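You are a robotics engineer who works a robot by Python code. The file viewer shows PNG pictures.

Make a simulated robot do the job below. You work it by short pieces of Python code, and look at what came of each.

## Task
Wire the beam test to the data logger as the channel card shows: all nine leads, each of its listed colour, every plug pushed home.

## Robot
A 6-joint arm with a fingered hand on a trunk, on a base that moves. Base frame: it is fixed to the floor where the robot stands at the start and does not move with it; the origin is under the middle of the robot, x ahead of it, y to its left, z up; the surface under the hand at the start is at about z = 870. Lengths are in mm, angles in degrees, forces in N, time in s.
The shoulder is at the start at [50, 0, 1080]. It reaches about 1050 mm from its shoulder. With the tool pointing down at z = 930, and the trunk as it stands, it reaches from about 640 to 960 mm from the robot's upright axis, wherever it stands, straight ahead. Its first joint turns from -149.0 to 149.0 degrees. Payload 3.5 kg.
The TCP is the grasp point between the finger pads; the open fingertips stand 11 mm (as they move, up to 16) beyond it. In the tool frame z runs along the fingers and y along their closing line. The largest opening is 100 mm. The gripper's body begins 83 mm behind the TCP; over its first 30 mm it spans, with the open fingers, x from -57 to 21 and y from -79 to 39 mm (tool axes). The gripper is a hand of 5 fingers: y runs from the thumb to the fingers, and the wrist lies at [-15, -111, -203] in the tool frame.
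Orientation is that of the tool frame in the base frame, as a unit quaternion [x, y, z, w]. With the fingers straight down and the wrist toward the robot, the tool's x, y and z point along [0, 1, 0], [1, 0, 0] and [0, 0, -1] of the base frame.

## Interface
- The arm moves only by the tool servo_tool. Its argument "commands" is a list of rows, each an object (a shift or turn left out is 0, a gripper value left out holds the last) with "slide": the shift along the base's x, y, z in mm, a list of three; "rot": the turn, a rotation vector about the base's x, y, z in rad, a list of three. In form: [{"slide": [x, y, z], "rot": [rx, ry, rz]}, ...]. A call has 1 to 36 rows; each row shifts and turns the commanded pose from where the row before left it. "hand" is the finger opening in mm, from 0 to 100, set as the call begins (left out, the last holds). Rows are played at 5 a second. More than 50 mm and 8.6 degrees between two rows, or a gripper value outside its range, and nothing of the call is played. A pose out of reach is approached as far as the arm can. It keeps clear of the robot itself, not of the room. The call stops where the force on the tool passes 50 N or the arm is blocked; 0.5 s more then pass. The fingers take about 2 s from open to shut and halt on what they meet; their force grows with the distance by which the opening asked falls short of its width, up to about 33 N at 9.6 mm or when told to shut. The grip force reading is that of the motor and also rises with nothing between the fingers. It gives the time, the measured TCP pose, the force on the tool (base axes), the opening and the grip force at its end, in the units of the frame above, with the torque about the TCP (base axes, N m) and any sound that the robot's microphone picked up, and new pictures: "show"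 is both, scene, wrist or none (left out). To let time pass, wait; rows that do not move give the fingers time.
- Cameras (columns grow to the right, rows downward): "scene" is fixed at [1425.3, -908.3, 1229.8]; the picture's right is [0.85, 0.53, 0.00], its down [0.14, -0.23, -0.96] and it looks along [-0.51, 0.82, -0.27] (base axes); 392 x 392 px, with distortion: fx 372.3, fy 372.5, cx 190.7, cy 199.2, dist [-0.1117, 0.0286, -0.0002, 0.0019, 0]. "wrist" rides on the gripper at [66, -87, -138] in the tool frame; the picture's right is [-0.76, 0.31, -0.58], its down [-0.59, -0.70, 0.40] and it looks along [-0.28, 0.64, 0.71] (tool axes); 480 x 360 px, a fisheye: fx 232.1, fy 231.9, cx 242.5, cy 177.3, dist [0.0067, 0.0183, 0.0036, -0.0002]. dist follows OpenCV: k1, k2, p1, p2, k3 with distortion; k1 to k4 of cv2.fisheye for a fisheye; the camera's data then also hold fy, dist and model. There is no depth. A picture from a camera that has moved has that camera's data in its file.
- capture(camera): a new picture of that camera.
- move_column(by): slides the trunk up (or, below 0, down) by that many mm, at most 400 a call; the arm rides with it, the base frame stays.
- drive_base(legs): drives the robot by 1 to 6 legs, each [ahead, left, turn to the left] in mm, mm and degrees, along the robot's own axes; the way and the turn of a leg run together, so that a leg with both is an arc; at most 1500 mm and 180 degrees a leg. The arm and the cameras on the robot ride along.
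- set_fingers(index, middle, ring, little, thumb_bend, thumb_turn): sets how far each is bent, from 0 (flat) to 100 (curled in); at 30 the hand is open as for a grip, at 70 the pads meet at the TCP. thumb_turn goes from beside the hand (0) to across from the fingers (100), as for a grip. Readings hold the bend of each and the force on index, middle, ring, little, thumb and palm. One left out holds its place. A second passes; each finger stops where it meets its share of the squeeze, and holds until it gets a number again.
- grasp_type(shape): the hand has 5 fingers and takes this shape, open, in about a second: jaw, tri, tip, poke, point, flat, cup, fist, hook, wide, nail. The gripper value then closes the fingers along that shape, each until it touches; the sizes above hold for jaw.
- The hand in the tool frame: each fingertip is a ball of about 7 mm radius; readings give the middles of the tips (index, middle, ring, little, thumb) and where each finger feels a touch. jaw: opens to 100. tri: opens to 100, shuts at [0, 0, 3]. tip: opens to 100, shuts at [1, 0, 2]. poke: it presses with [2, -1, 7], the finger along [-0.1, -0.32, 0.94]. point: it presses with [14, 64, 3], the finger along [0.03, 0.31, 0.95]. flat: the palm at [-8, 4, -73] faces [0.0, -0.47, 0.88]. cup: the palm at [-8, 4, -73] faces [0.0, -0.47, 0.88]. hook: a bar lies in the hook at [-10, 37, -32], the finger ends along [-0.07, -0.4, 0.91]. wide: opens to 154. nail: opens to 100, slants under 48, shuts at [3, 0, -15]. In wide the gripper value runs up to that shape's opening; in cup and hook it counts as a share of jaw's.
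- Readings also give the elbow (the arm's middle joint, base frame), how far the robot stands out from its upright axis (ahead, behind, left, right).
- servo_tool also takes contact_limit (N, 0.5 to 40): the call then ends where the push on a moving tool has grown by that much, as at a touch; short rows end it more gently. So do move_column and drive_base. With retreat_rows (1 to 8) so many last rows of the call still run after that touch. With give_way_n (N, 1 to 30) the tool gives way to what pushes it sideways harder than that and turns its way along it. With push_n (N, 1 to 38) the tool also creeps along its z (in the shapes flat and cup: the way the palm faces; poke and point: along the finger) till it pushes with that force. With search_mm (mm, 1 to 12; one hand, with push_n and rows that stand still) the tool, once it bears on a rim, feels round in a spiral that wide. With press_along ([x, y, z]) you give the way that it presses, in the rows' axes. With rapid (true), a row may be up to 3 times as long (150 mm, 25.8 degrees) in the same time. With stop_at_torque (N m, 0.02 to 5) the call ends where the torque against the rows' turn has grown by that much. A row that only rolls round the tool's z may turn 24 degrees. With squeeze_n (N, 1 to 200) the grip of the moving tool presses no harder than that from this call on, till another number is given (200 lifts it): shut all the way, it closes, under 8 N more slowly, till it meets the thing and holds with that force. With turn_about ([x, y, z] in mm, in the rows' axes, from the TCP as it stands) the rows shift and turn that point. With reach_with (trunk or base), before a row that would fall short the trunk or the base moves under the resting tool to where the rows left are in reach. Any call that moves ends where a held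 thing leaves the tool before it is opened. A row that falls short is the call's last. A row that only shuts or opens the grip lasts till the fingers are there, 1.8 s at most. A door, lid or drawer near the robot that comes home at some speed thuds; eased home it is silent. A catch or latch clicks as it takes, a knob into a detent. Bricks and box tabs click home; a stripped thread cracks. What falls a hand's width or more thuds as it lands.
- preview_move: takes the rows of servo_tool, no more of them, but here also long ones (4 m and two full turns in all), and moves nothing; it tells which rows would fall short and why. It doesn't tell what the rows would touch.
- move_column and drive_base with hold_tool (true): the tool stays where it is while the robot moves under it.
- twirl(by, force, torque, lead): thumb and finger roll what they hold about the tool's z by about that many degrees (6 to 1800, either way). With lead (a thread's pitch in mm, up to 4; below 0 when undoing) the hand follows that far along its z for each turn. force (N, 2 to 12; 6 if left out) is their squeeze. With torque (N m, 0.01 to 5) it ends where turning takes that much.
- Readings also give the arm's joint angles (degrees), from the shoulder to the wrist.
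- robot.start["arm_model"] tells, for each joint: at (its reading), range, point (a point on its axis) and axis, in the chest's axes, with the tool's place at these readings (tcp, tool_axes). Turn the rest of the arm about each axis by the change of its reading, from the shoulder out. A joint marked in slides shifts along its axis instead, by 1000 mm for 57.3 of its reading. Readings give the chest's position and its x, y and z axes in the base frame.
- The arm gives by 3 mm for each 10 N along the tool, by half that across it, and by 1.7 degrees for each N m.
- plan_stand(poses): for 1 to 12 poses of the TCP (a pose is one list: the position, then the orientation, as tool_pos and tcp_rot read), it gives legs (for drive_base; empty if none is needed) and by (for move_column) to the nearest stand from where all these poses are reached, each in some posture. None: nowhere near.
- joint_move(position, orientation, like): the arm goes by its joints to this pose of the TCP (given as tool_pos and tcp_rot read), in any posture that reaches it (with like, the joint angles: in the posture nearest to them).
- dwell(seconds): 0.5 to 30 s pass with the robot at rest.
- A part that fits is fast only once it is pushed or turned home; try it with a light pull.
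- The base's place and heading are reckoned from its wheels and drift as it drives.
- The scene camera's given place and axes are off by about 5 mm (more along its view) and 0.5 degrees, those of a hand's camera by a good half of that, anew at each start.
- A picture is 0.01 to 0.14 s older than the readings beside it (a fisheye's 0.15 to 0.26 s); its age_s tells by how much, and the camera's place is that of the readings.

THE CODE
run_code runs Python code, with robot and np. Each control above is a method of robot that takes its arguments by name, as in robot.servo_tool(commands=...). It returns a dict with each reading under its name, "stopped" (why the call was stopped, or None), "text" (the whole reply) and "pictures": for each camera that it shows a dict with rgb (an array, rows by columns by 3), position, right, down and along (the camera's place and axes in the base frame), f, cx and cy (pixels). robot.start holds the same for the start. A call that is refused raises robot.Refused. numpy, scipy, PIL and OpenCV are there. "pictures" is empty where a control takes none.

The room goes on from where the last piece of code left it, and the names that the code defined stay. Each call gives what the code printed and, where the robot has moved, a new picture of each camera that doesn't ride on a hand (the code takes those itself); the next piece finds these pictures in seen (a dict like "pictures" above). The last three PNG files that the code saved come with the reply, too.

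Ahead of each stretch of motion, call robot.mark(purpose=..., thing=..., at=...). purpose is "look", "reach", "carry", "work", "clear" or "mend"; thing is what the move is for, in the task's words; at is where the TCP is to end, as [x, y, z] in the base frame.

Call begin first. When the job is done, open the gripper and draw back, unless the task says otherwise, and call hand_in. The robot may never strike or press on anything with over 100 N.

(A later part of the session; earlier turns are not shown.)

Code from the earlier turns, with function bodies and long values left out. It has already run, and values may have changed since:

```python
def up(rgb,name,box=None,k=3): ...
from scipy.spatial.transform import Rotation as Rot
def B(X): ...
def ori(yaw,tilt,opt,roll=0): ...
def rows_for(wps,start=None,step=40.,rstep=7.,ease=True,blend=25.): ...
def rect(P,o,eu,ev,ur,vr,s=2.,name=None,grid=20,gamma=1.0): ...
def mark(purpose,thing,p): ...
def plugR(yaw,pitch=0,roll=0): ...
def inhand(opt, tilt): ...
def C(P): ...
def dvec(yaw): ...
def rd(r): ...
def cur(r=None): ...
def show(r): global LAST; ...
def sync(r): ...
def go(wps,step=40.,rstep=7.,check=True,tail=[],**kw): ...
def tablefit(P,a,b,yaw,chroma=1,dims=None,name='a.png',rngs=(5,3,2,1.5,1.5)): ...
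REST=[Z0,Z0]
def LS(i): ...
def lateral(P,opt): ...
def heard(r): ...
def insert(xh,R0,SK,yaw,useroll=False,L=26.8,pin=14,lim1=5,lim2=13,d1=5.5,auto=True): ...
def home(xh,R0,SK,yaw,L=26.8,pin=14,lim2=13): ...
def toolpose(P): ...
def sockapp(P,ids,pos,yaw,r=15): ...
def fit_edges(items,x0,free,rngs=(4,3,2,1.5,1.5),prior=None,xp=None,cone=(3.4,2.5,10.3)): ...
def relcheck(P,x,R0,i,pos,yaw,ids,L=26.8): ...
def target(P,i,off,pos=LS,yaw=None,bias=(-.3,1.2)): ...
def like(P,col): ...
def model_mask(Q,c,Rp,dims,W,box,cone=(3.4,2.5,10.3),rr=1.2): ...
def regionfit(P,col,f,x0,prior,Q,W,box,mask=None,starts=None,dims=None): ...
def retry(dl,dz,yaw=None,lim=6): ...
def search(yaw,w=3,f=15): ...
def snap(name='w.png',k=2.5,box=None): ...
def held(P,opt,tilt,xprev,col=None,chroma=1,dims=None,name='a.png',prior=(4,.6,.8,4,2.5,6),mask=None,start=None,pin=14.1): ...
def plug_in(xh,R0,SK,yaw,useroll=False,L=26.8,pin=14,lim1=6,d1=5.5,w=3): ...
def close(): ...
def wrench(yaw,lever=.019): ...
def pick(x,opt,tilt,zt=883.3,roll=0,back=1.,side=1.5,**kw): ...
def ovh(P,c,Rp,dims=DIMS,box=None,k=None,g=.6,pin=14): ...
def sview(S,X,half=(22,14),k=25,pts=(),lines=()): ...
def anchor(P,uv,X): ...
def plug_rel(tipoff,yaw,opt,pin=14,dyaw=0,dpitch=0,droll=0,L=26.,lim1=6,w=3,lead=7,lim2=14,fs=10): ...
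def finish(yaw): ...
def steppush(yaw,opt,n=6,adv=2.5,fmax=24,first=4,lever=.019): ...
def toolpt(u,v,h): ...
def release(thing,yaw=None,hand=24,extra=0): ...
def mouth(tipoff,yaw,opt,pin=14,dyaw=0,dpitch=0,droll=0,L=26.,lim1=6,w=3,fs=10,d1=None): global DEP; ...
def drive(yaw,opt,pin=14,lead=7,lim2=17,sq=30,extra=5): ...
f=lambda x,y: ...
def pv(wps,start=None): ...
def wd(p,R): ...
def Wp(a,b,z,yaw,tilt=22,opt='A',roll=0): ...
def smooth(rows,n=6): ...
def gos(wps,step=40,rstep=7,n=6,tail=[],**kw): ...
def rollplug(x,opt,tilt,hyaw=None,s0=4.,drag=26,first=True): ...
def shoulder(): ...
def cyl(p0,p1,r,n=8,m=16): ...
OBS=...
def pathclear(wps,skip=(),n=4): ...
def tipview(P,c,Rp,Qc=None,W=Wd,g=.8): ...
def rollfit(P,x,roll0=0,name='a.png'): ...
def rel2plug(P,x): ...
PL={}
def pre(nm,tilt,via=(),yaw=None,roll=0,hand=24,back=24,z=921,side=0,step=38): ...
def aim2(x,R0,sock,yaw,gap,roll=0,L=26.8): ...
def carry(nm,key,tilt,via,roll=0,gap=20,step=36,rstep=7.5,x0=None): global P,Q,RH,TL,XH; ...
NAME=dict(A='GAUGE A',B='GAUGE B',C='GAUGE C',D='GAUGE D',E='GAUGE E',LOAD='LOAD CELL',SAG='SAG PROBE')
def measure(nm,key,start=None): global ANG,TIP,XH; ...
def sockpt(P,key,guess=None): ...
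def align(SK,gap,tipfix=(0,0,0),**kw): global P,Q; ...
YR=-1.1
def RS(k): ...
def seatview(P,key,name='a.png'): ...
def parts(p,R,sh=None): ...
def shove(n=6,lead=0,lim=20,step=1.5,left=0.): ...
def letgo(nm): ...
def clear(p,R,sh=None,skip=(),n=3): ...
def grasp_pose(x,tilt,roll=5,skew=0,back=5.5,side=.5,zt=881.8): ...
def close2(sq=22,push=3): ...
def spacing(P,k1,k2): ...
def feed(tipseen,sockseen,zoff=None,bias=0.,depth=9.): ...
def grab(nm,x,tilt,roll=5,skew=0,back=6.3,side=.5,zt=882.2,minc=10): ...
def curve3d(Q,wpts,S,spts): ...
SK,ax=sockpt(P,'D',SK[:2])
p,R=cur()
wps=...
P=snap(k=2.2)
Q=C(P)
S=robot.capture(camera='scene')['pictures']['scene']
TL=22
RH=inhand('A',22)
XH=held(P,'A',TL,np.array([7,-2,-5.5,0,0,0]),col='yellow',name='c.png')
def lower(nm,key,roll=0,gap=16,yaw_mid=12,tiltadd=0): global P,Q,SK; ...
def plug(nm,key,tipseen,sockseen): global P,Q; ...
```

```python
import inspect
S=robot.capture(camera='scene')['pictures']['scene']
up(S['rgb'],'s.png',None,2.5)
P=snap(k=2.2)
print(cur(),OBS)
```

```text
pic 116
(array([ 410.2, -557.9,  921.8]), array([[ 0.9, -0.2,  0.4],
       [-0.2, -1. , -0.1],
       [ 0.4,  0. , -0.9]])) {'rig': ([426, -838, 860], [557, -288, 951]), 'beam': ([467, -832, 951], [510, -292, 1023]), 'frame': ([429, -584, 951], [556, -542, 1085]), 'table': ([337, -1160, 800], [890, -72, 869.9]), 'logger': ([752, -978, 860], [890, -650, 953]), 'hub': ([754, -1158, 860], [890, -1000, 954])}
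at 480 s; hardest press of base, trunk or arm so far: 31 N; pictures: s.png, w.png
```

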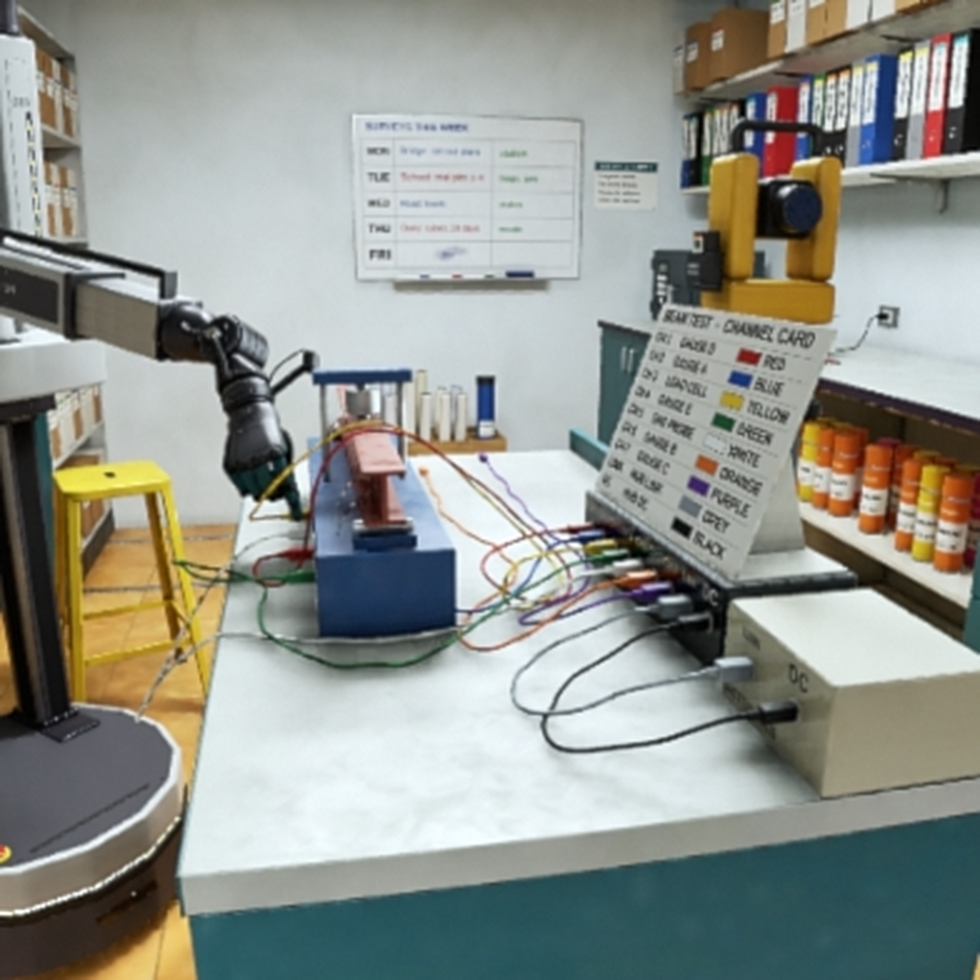

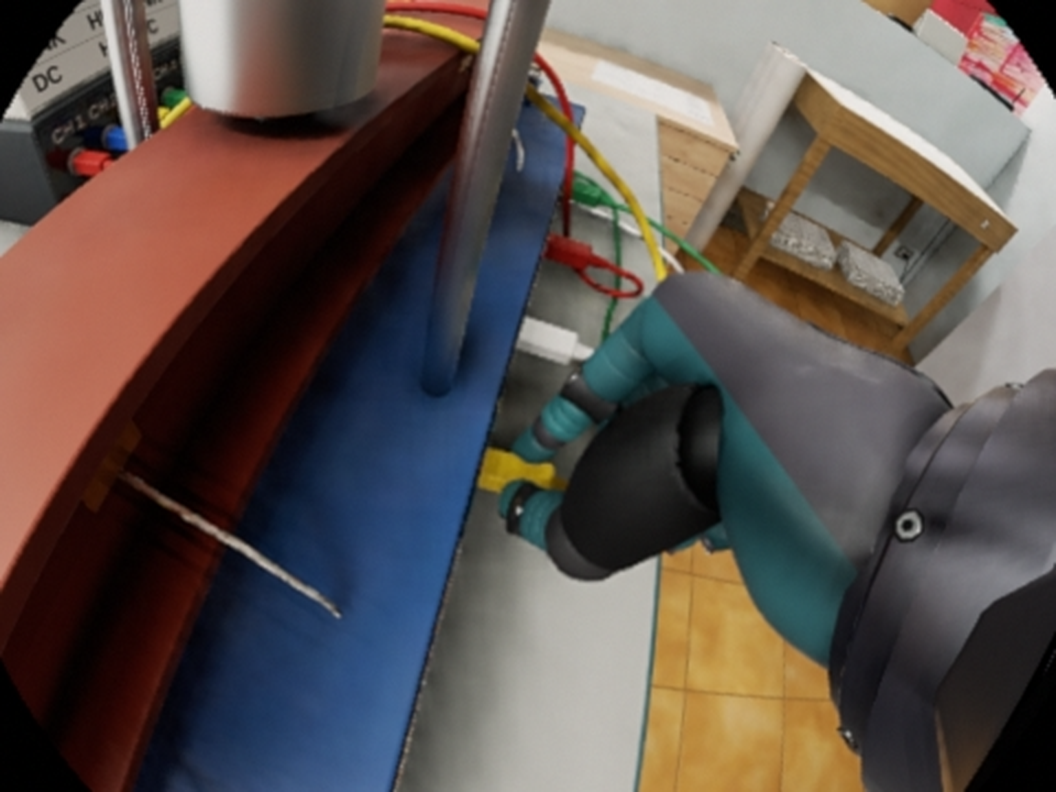

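```python
def wdist(wps,start=None):
    p,R=start or cur();out=[]
    for w in rows_for(wps,start=start,step=20,rstep=4,ease=False):
        p=p+B(w['slide']);R=Rot.from_rotvec(B(w['rot'])).as_matrix()@R
        out.append(round(float(np.linalg.norm(p+R@np.array([-15,-111,-203.])-shoulder()))))
    return out
p,R=cur();x=PL['purple']
via0=[(p+[-5,0,14],R),(p+[-24,4,55],R)]
mid=[Wp(392,-505,1035,10,22),Wp(450,-420,1068,32,22),Wp(560,-310,1062,60,22,roll=3),Wp(690,-195,985,84,22,roll=5)]
tp=np.r_[x[:2],921]-dvec(x[2])*27
wps=via0+mid+[(tp,ori(x[2],22,'A',5))]
print(pathclear(wps,skip=['table']));print(wdist(wps));print(pv(wps))
print(shoulder(),RS('A'),RS('B'),RS('C'))
```

```text
([10, 16, 26, 31, 36, 39, 44, 46, 43, 41, 39, 35, 32, 33, 38, 45, 50, 54, 58, 59, 59, 54, 49, 45, 42, 39, 38, 37, 37, 36, 36, 37, 40, 45, 44, 44, 47, 51, 54, 59, 65, 73, 78, 83, 87, 93, 98, 104, 105, 105, 99, 94, 90, 87, 84, 79, 74], (10, 'thumb', 'rig', 0))
[623, 614, 605, 595, 587, 579, 572, 566, 564, 563, 562, 562, 564, 568, 575, 582, 591, 600, 610, 620, 631, 642, 652, 663, 674, 686, 699, 712, 725, 739, 752, 761, 770, 779, 789]
('every row is in reach\nfingertips at the last pose, as now bent (base frame): [[655.0, 395.0, 915.0], [655.0, 358.0, 962.0], [663.0, 343.0, 962.0], [672.0, 337.0, 965.0], [643.0, 380.0, 916.0]]', 7)
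[-114.2   -8.7 1212.6] [ 431.2 -347.   914. ] [ 429.9 -419.   914. ] [ 428.5 -491.5  914. ]
at 480 s; hardest press of base, trunk or arm so far: 31 N; pictures: scene
```

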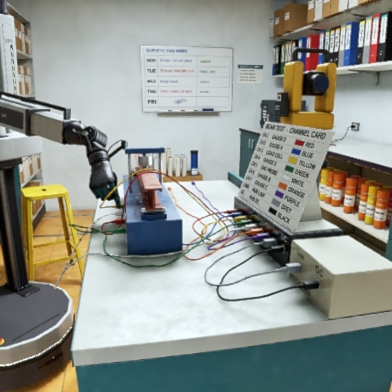

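```python
via=letgo('yellow')
via[1]=(via[1][0]+[0,4,0],via[1][1])
P,x=pre('purple',22,via=via+mid,roll=5,hand=21,step=46,back=27)
up(P['rgb'],'b.png',None,2.2)
```

```text
t 481.3 tcp [ 409.4 -558.7  919.8] F [-0.4  0.8  0.6] open 20.3 ff [0.0, 0.0, 0.0, 0.0, 0.0, 0.0] [] 
clear (11, 'thumb', 'rig', 0)
t 485.6 tcp [ 729.2 -157.6  919. ] F [ 0.2  0.5 -0.5] open 20.3 ff [0.0, 0.0, 0.1, 0.0, 0.1, 0.0] [] 
pic 117
plug on bench [ 730.8 -131.9   88.4] 0.28
at 486 s; hardest press of base, trunk or arm so far: 31 N; pictures: scene, w.png, a.png, b.png
```

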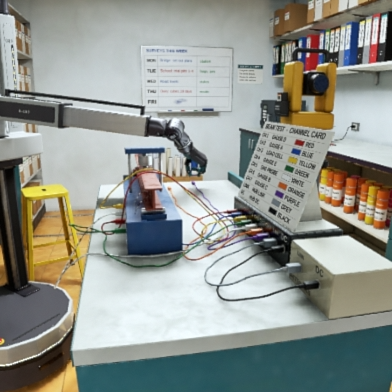

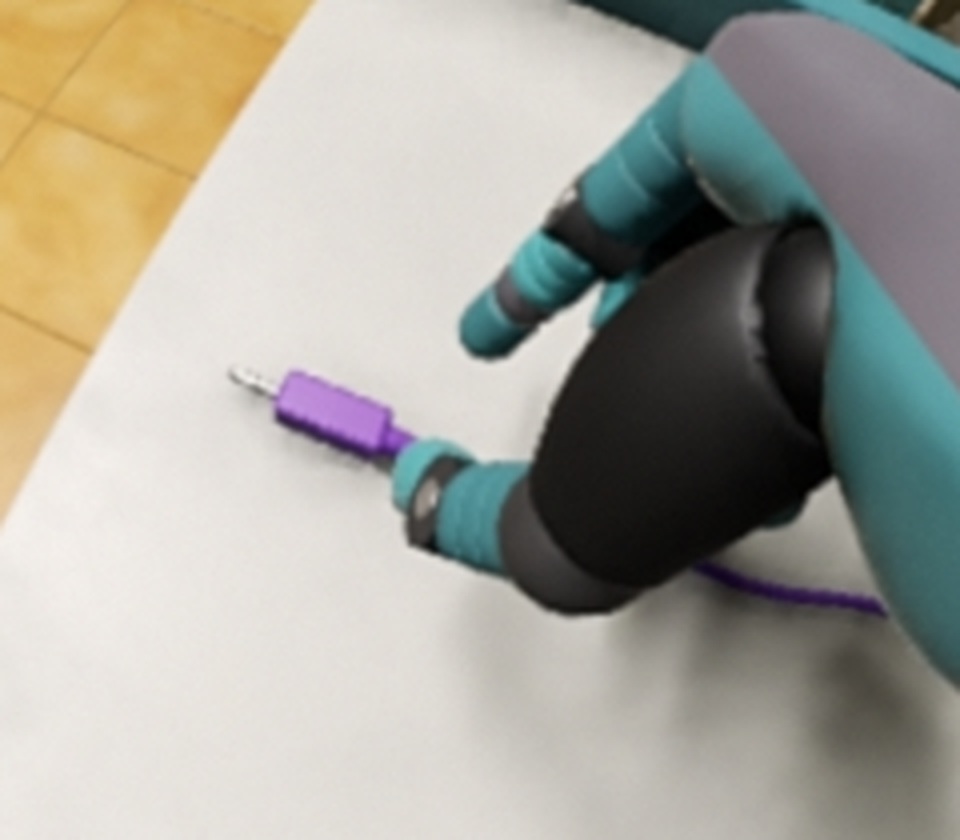

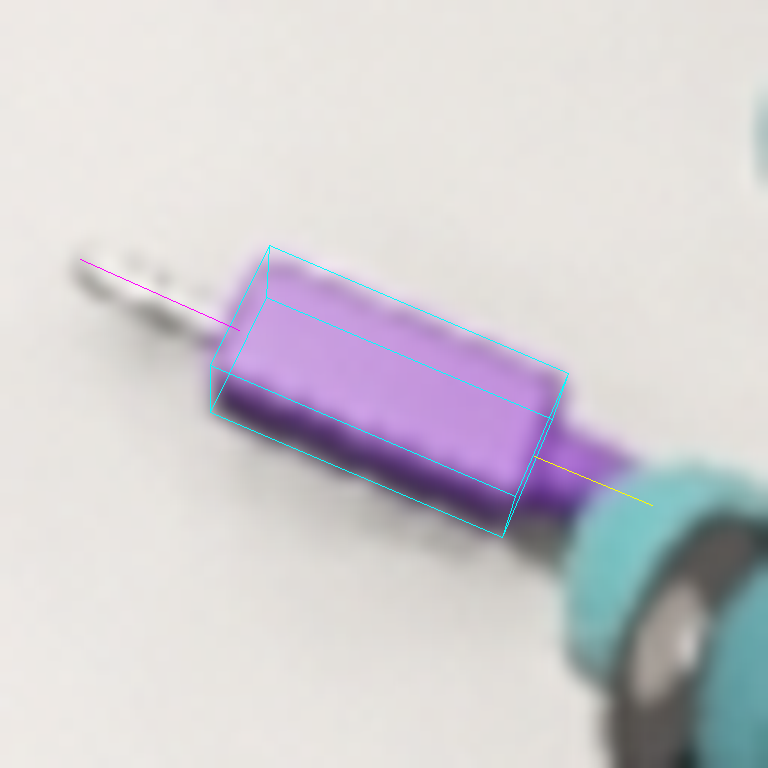

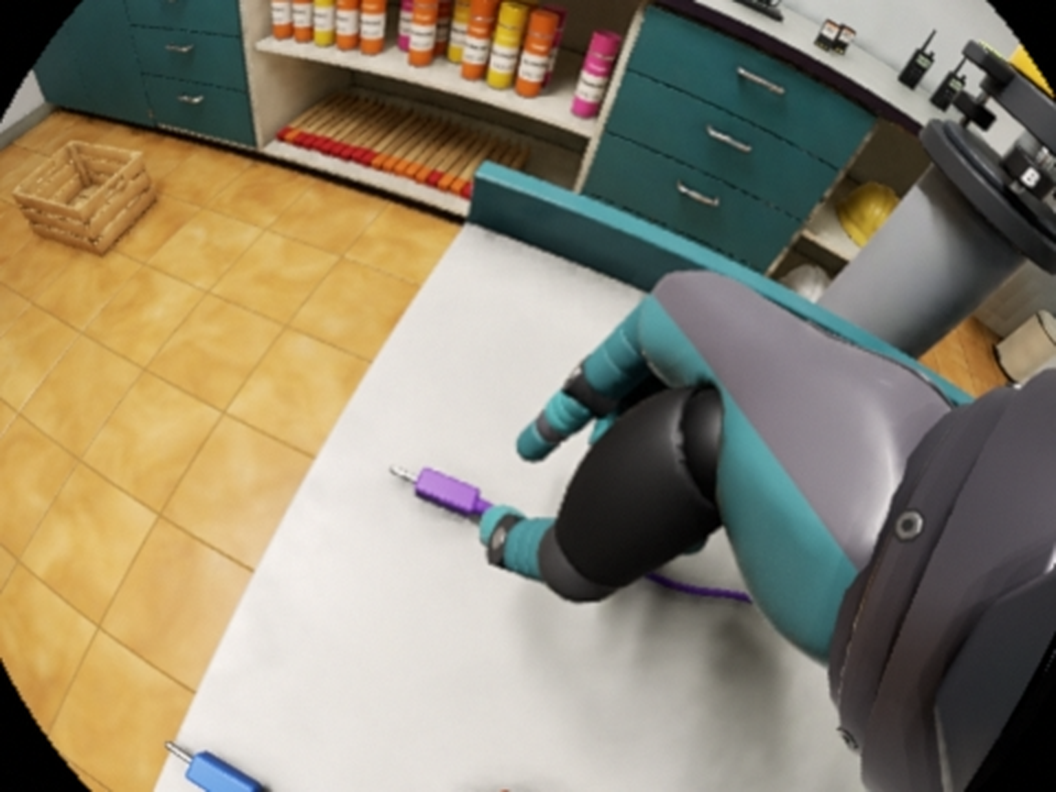

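```python
r=grab('purple',x,22)
P=snap(k=2.2)
S=robot.capture(camera='scene')['pictures']['scene'];up(S['rgb'],'s.png',(70,130,310,300),4.5)
```

```text
[(64, 'arm', 'beam')]
t 486.8 tcp [ 732.  -138.3  882.4] F [-0.2 -0.8  1.1] open 20.3 ff [1.6, 0.0, 0.0, 0.0, 0.1, 0.0] [] 
t 488.7 tcp [ 731.  -138.1  882.3] F [-0.4 -0.6  3. ] open 6.2 ff [15.5, 0.0, 0.1, 0.1, 16.8, 0.0] [] 
[1.2, 12.8, 3.3] [-0.2, -8.4, 3.3] [[0.9, 8.4, 3.6], None, None, None, [-0.9, -4.8, 4.0]]
pic 118
at 489 s; hardest press of base, trunk or arm so far: 31 N; pictures: scene, w.png, s.png
```

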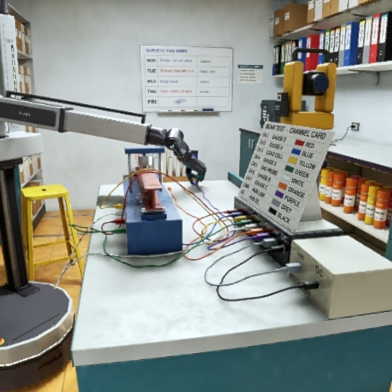

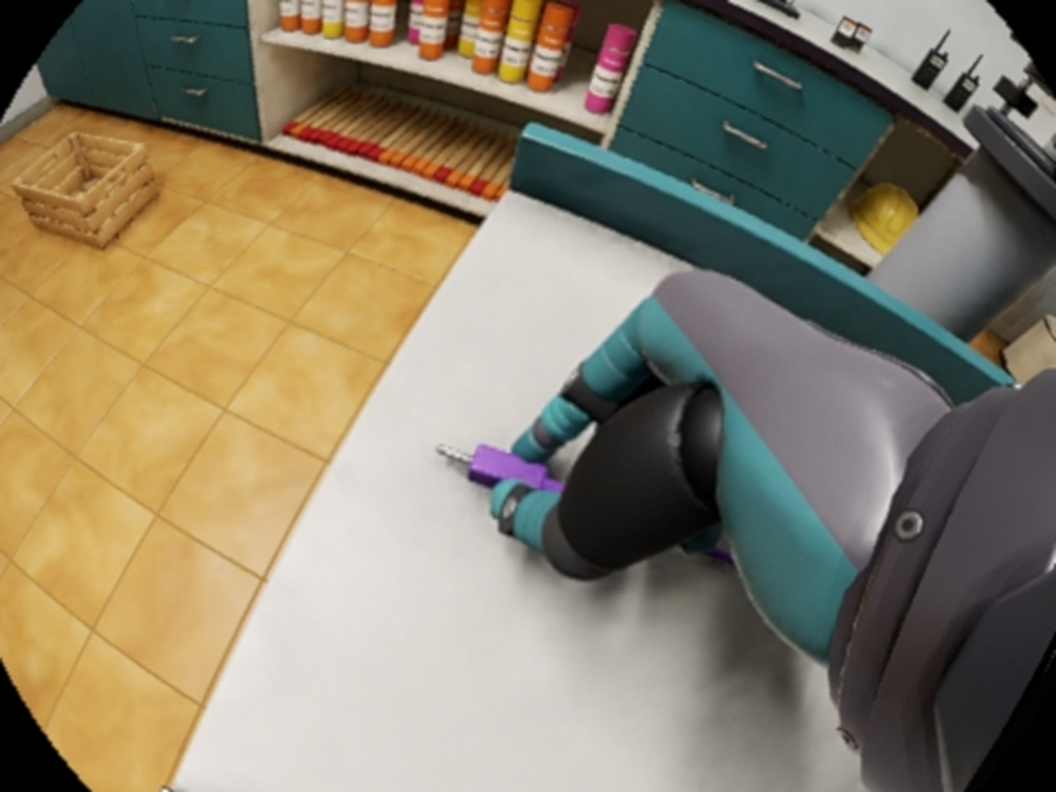

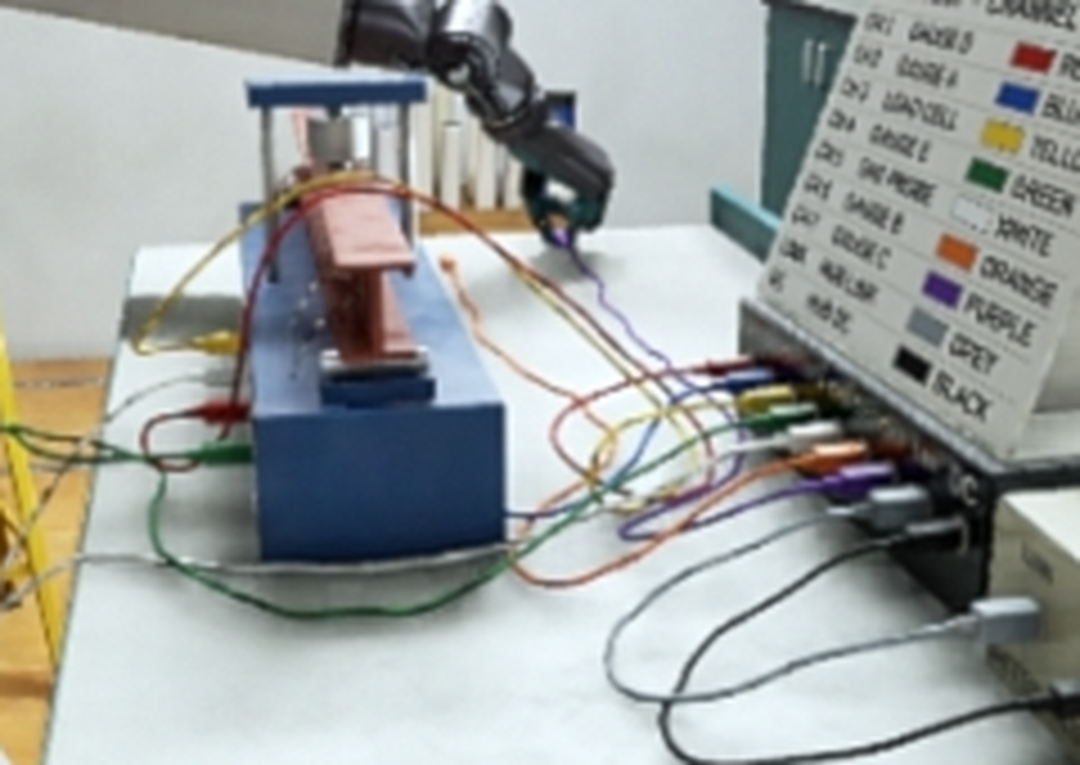

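```python
p,R=cur()
wps=[(p+[0,-4,30],R),Wp(695,-225,1005,78,22,roll=4),Wp(595,-330,1072,60,22,roll=2),Wp(475,-405,1080,44,22),Wp(388,-455,1058,29,22),Wp(364,-480,1000,18,22)]
pc=pathclear(wps,skip=['table']);print(pc);print(wdist(wps));print(pv(wps)[0][:40])
assert min(pc[0])>15
mark('carry','purple lead plug to GAUGE C',wps[-1][0])
r=go(wps,step=42,rstep=7,tail=REST)
P=snap(k=2.2);Q=C(P);TL=22;RH=inhand('A',TL);XH=held(P,'A',TL,np.array([7,-2,-5.5,0,0,0]),col='purple',name='c.png')
S=robot.capture(camera='scene')['pictures']['scene'];up(S['rgb'],'s.png',(60,110,300,300),4.5)
```

```text
([71, 76, 79, 81, 83, 85, 87, 91, 95, 100, 106, 112, 118, 118, 113, 109, 105, 100, 96, 90, 84, 80, 78, 76, 74, 72, 70, 65, 61, 55, 51, 49, 49, 50, 50, 51, 52, 54, 57, 59, 56, 56, 58, 61, 63, 66, 67, 65, 63, 61, 60, 61, 65], (49, 'palm', 'beam', 31))
[786, 782, 775, 769, 763, 758, 753, 749, 738, 727, 717, 707, 697, 688, 680, 672, 660, 647, 635, 623, 612, 601, 591, 581, 571, 561, 552, 544, 538, 535, 533, 532]
every row is in reach
fingertips at the 
t 492.9 tcp [ 364.6 -479.7  999.7] F [0.1 0.5 0.4] open 7.6 ff [9.0, 0.0, 0.0, 0.0, 9.1, 0.1] [] 
pic 119
held [ 6.8 -2.6 -5.5  1.4 -0.6 -1.2  0.2] tip [33.6 -2.  -5.8] 0.18
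at 493 s; hardest press of base, trunk or arm so far: 31 N; pictures: scene, w.png, c.png, s.png
```

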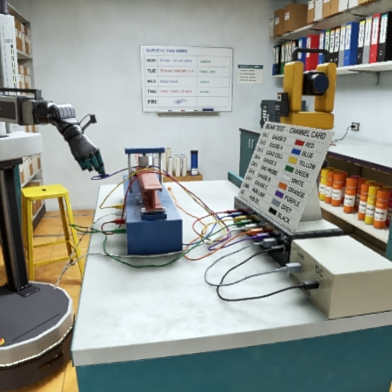

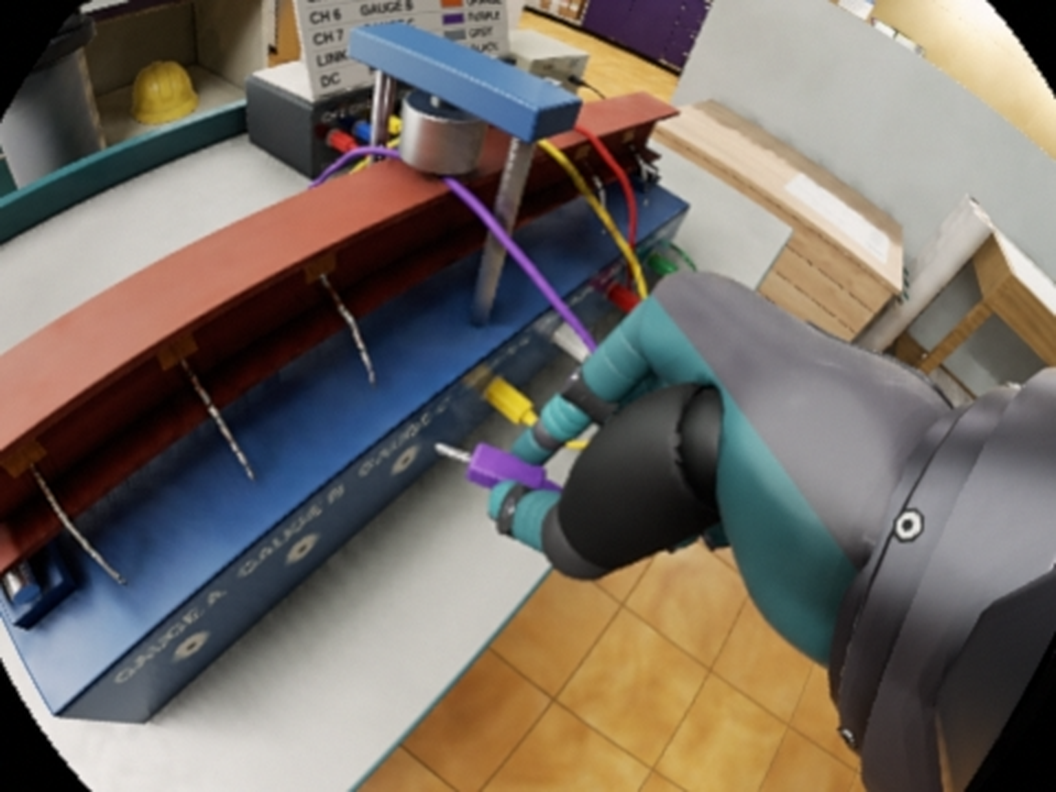

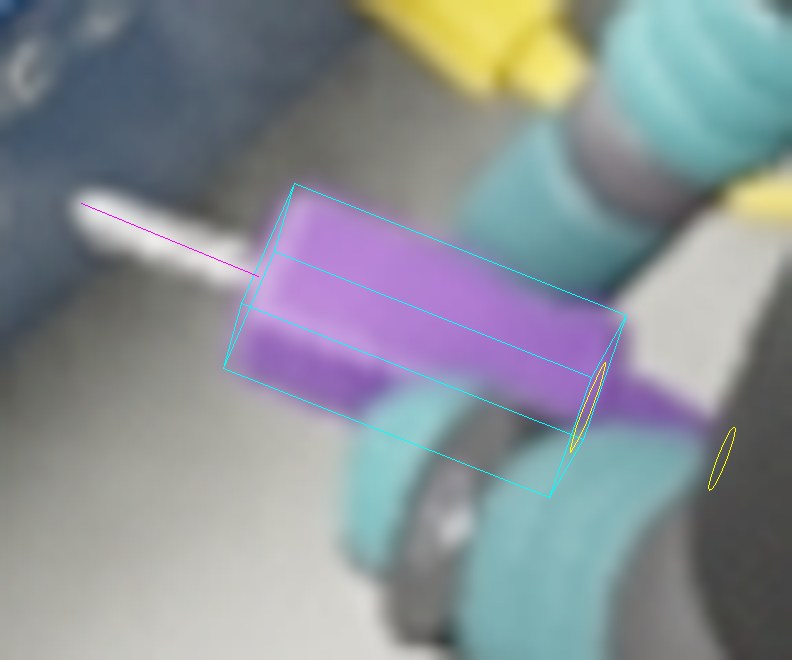

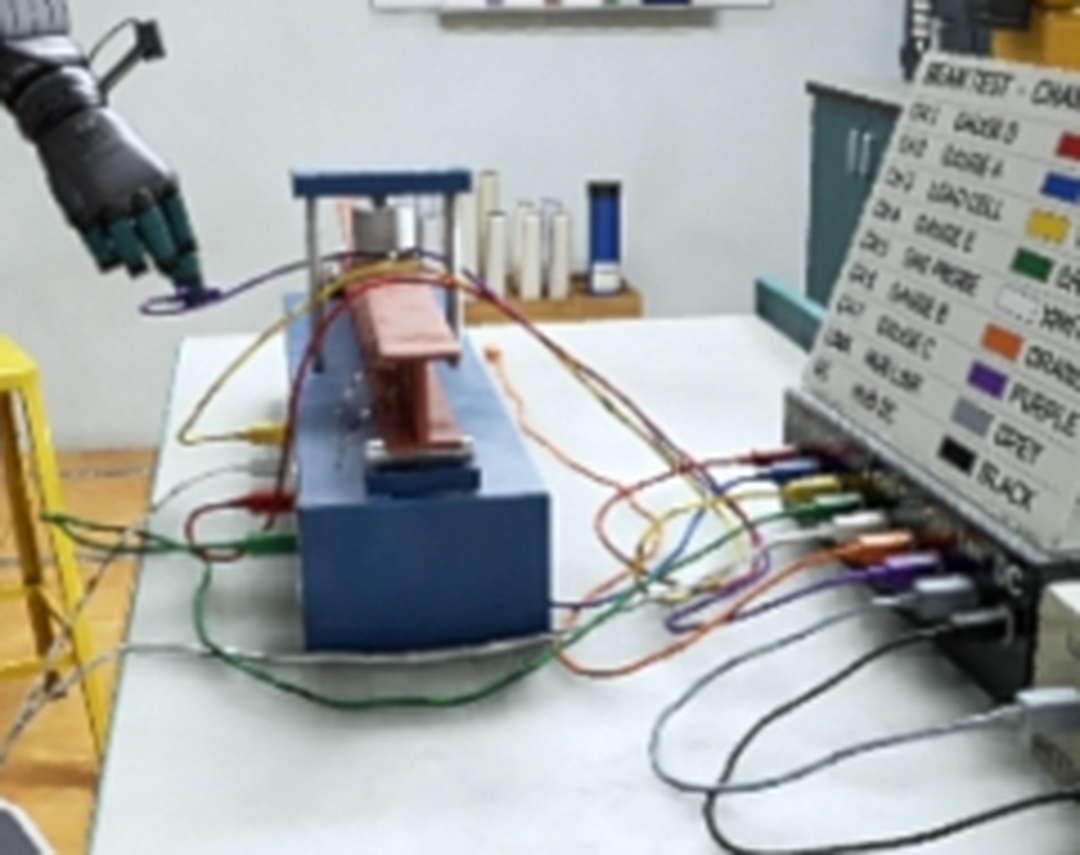

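```python
lower('purple','C',roll=0)
```

```text
socket [ 429. -491.  914.]
(43, 'thumb', 'rig', 8) [(5, 'thumb', 'rig'), (32, 'palm', 'rig'), (40, 'palm', 'frame')]
t 494.5 tcp [ 377.5 -488.3  917.3] F [0.1 0.3 0.4] open 5.4 ff [9.9, 0.0, 0.0, 0.0, 9.6, 0.0] [] 
pic 120
held [ 6.9 -1.8 -5.6  2.3 -0.9 -2.6  0.1] tip [33.7 -0.8 -6. ] 0.21
tip [ 412.1 -490.9  912.6] seen on z914 [ 411.9 -490.1] ang [ 0.9  0.3 -2.8] nominal socket [ 428.5 -491.5]
(array([ 427.2, -492. ,  914. ]), array([ 4.5, 20.6]))
at 495 s; hardest press of base, trunk or arm so far: 31 N; pictures: scene, w.png, c.png, a.png
```

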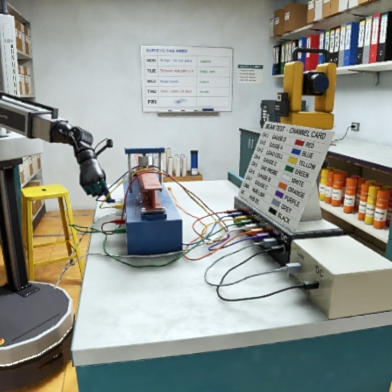

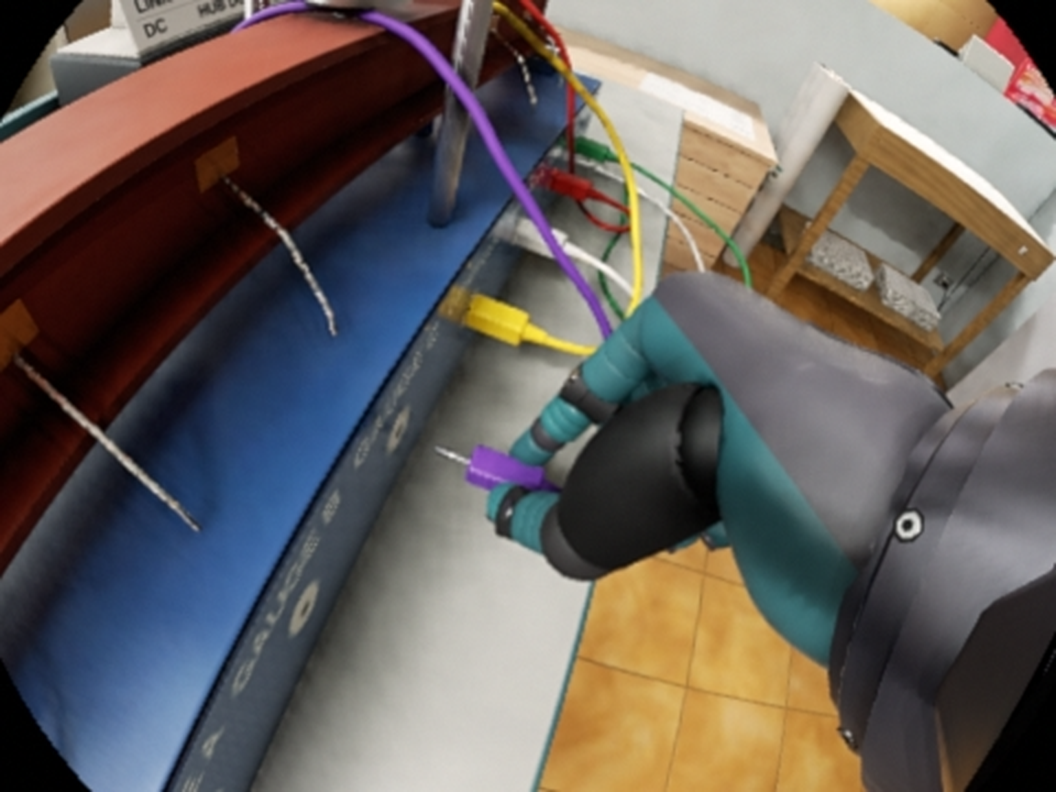

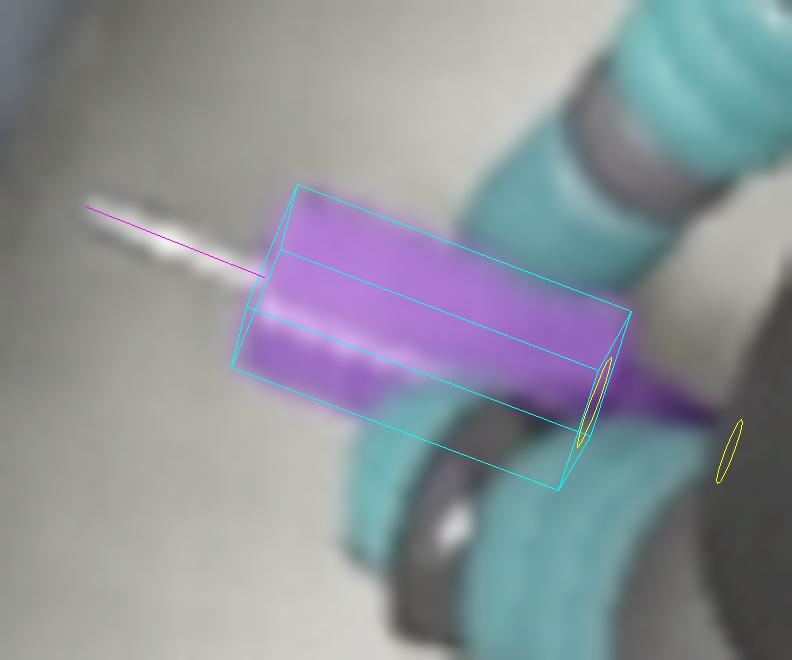

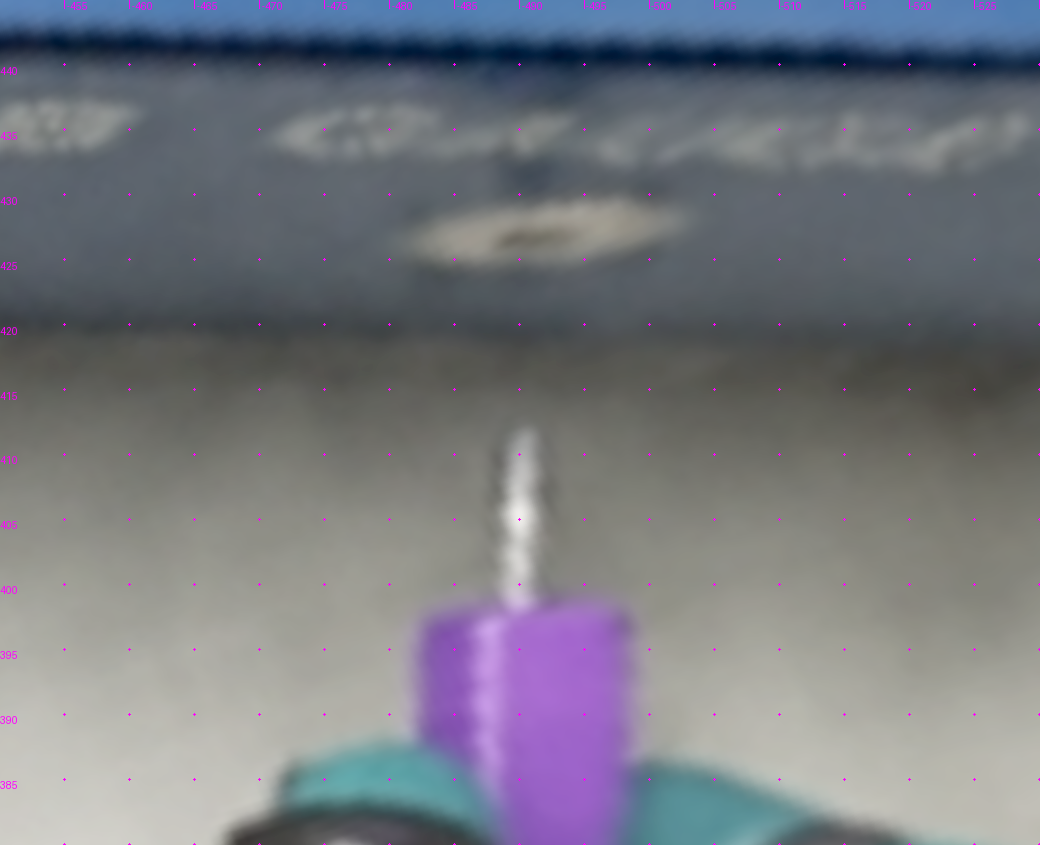

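```python
plug('purple','C',(412.0,-490.4),(427.1,-491.7))
up(P['rgb'],'w.png',None,2.2)
```

```text
tip vs hole [-14.9   0.3  -1.2]
t 496.8 tcp [ 396.6 -486.7  920.7] F [-2.2  0.1  0.2] open 5.1 ff [11.6, 0.0, 0.1, 0.0, 11.5, 0.0] [] 
depth 4.2
t 498.1 tcp [ 403.3 -487.3  919.8] F [-5.8  0.6  0.6] open 7.8 ff [20.1, 0.1, 0.0, 0.0, 21.0, 0.0] [] 
depth 10.7
[0.6, 7.7, 2.9] [-0.6, -4.2, 3.1]
t 500.4 tcp [ 412.9 -487.4  921.7] F [-14.    0.4   0. ] open 7.7 ff [19.0, 0.0, 0.1, 0.1, 20.1, 0.0] ['heard: snap'] 
[0.0, 8.6, 3.1] [-3.9, -1.7, 2.1] [[-13.96, 0.16, 0.0], [0.01, 0.04, -0.13], [0.01, -0.01, -0.13]]
pic 121
at 500 s; hardest press of base, trunk or arm so far: 31 N; pictures: scene, a.png, w.png
```

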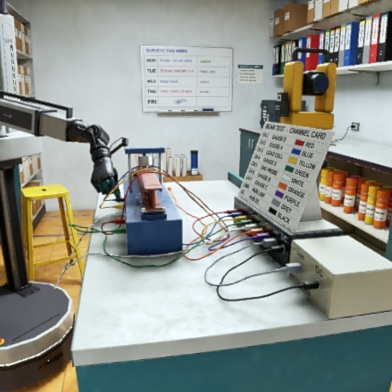

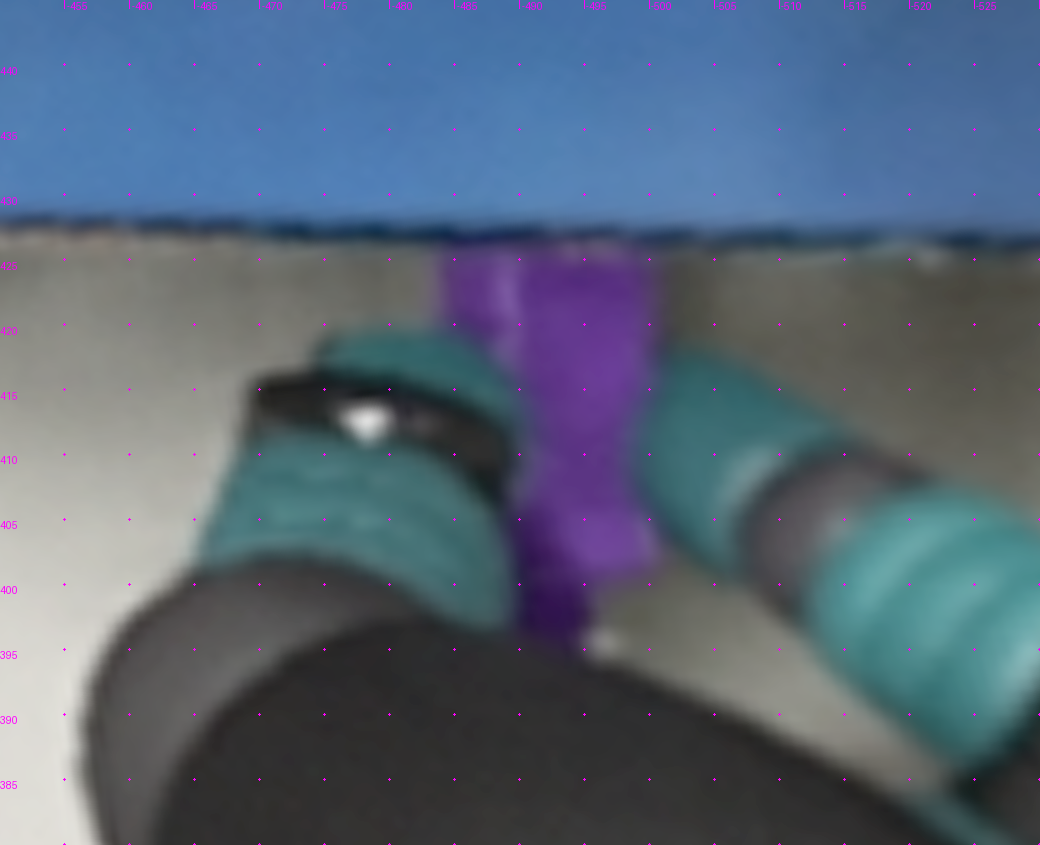

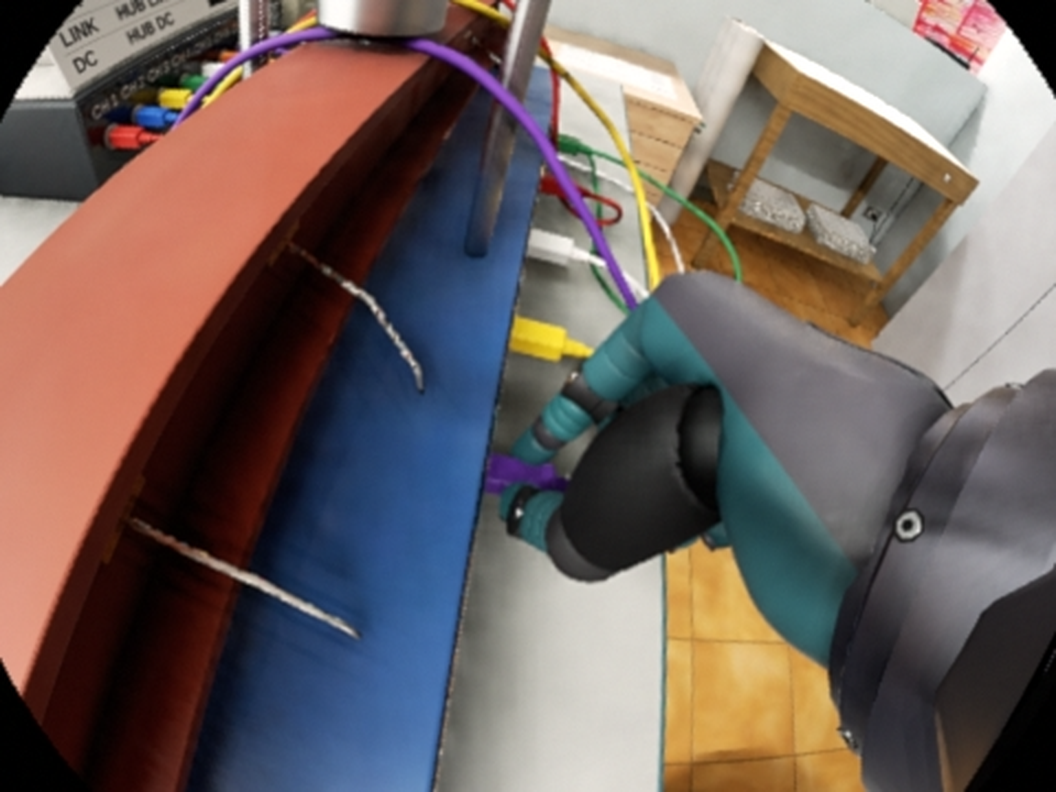

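```python
rect(Q,[0,0,914],[0,1,0],[1,0,0],(-470,-800),(440,350),s=4.2,grid=0,gamma=.8).save('a.png')
up(P['rgb'],'c.png',(220,50,300,180),8)
x=PL['orange']
for tilt in (22,16,10,5):
    for roll in (5,10,15,20):
        tg,Rg=grasp_pose(x,tilt,roll,0,6.3,.5,882.2)
        print(tilt,roll,clear(tg,Rg,skip=['table'],n=3),round(np.linalg.norm(tg+Rg@np.array([-15,-111,-203.])-shoulder())))
x=PL['blue']
tg,Rg=grasp_pose(x,22,5,0,6.3,.5,882.2);print('blue',clear(tg,Rg,skip=['table'],n=3))
tg,Rg=grasp_pose(x,18,5,0,6.3,.5,882.2);print('blue',clear(tg,Rg,skip=['table'],n=3))
```

```text
22 5 [(-12, 'pitch', 'beam'), (1, 'flange', 'beam'), (9, 'flange', 'rig')] 714
22 10 [(-2, 'pitch', 'beam'), (10, 'flange', 'beam'), (11, 'flange', 'rig')] 728
22 15 [(11, 'pitch', 'beam'), (18, 'flange', 'rig'), (25, 'flange', 'beam')] 743
22 20 [(25, 'pitch', 'beam'), (26, 'flange', 'rig'), (36, 'arm', 'beam')] 758
16 5 [(-1, 'pitch', 'beam'), (7, 'flange', 'beam'), (14, 'flange', 'rig')] 705
16 10 [(10, 'pitch', 'beam'), (19, 'flange', 'beam'), (21, 'flange', 'rig')] 720
16 15 [(22, 'pitch', 'beam'), (26, 'flange', 'rig'), (34, 'flange', 'beam')] 736
16 20 [(32, 'flange', 'rig'), (36, 'pitch', 'beam'), (45, 'thumb', 'rig')] 753
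10 5 [(10, 'pitch', 'beam'), (19, 'flange', 'beam'), (25, 'flange', 'rig')] 697
10 10 [(21, 'pitch', 'beam'), (29, 'flange', 'rig'), (32, 'flange', 'beam')] 713
10 15 [(33, 'pitch', 'beam'), (35, 'flange', 'rig'), (43, 'flange', 'beam')] 730
10 20 [(42, 'flange', 'rig'), (47, 'pitch', 'beam'), (51, 'thumb', 'rig')] 747
5 5 [(18, 'pitch', 'beam'), (33, 'flange', 'beam'), (34, 'flange', 'rig')] 691
5 10 [(29, 'pitch', 'beam'), (38, 'flange', 'rig'), (41, 'flange', 'beam')] 707
5 15 [(40, 'pitch', 'beam'), (43, 'flange', 'rig'), (52, 'flange', 'beam')] 724
5 20 [(49, 'flange', 'rig'), (54, 'pitch', 'beam'), (55, 'thumb', 'rig')] 742
blue [(41, 'pitch', 'beam'), (78, 'flange', 'beam'), (80, 'roll', 'beam')]
blue [(56, 'pitch', 'beam'), (91, 'flange', 'beam'), (93, 'roll', 'beam')]
at 500 s; hardest press of base, trunk or arm so far: 31 N; pictures: a.png, c.png
```

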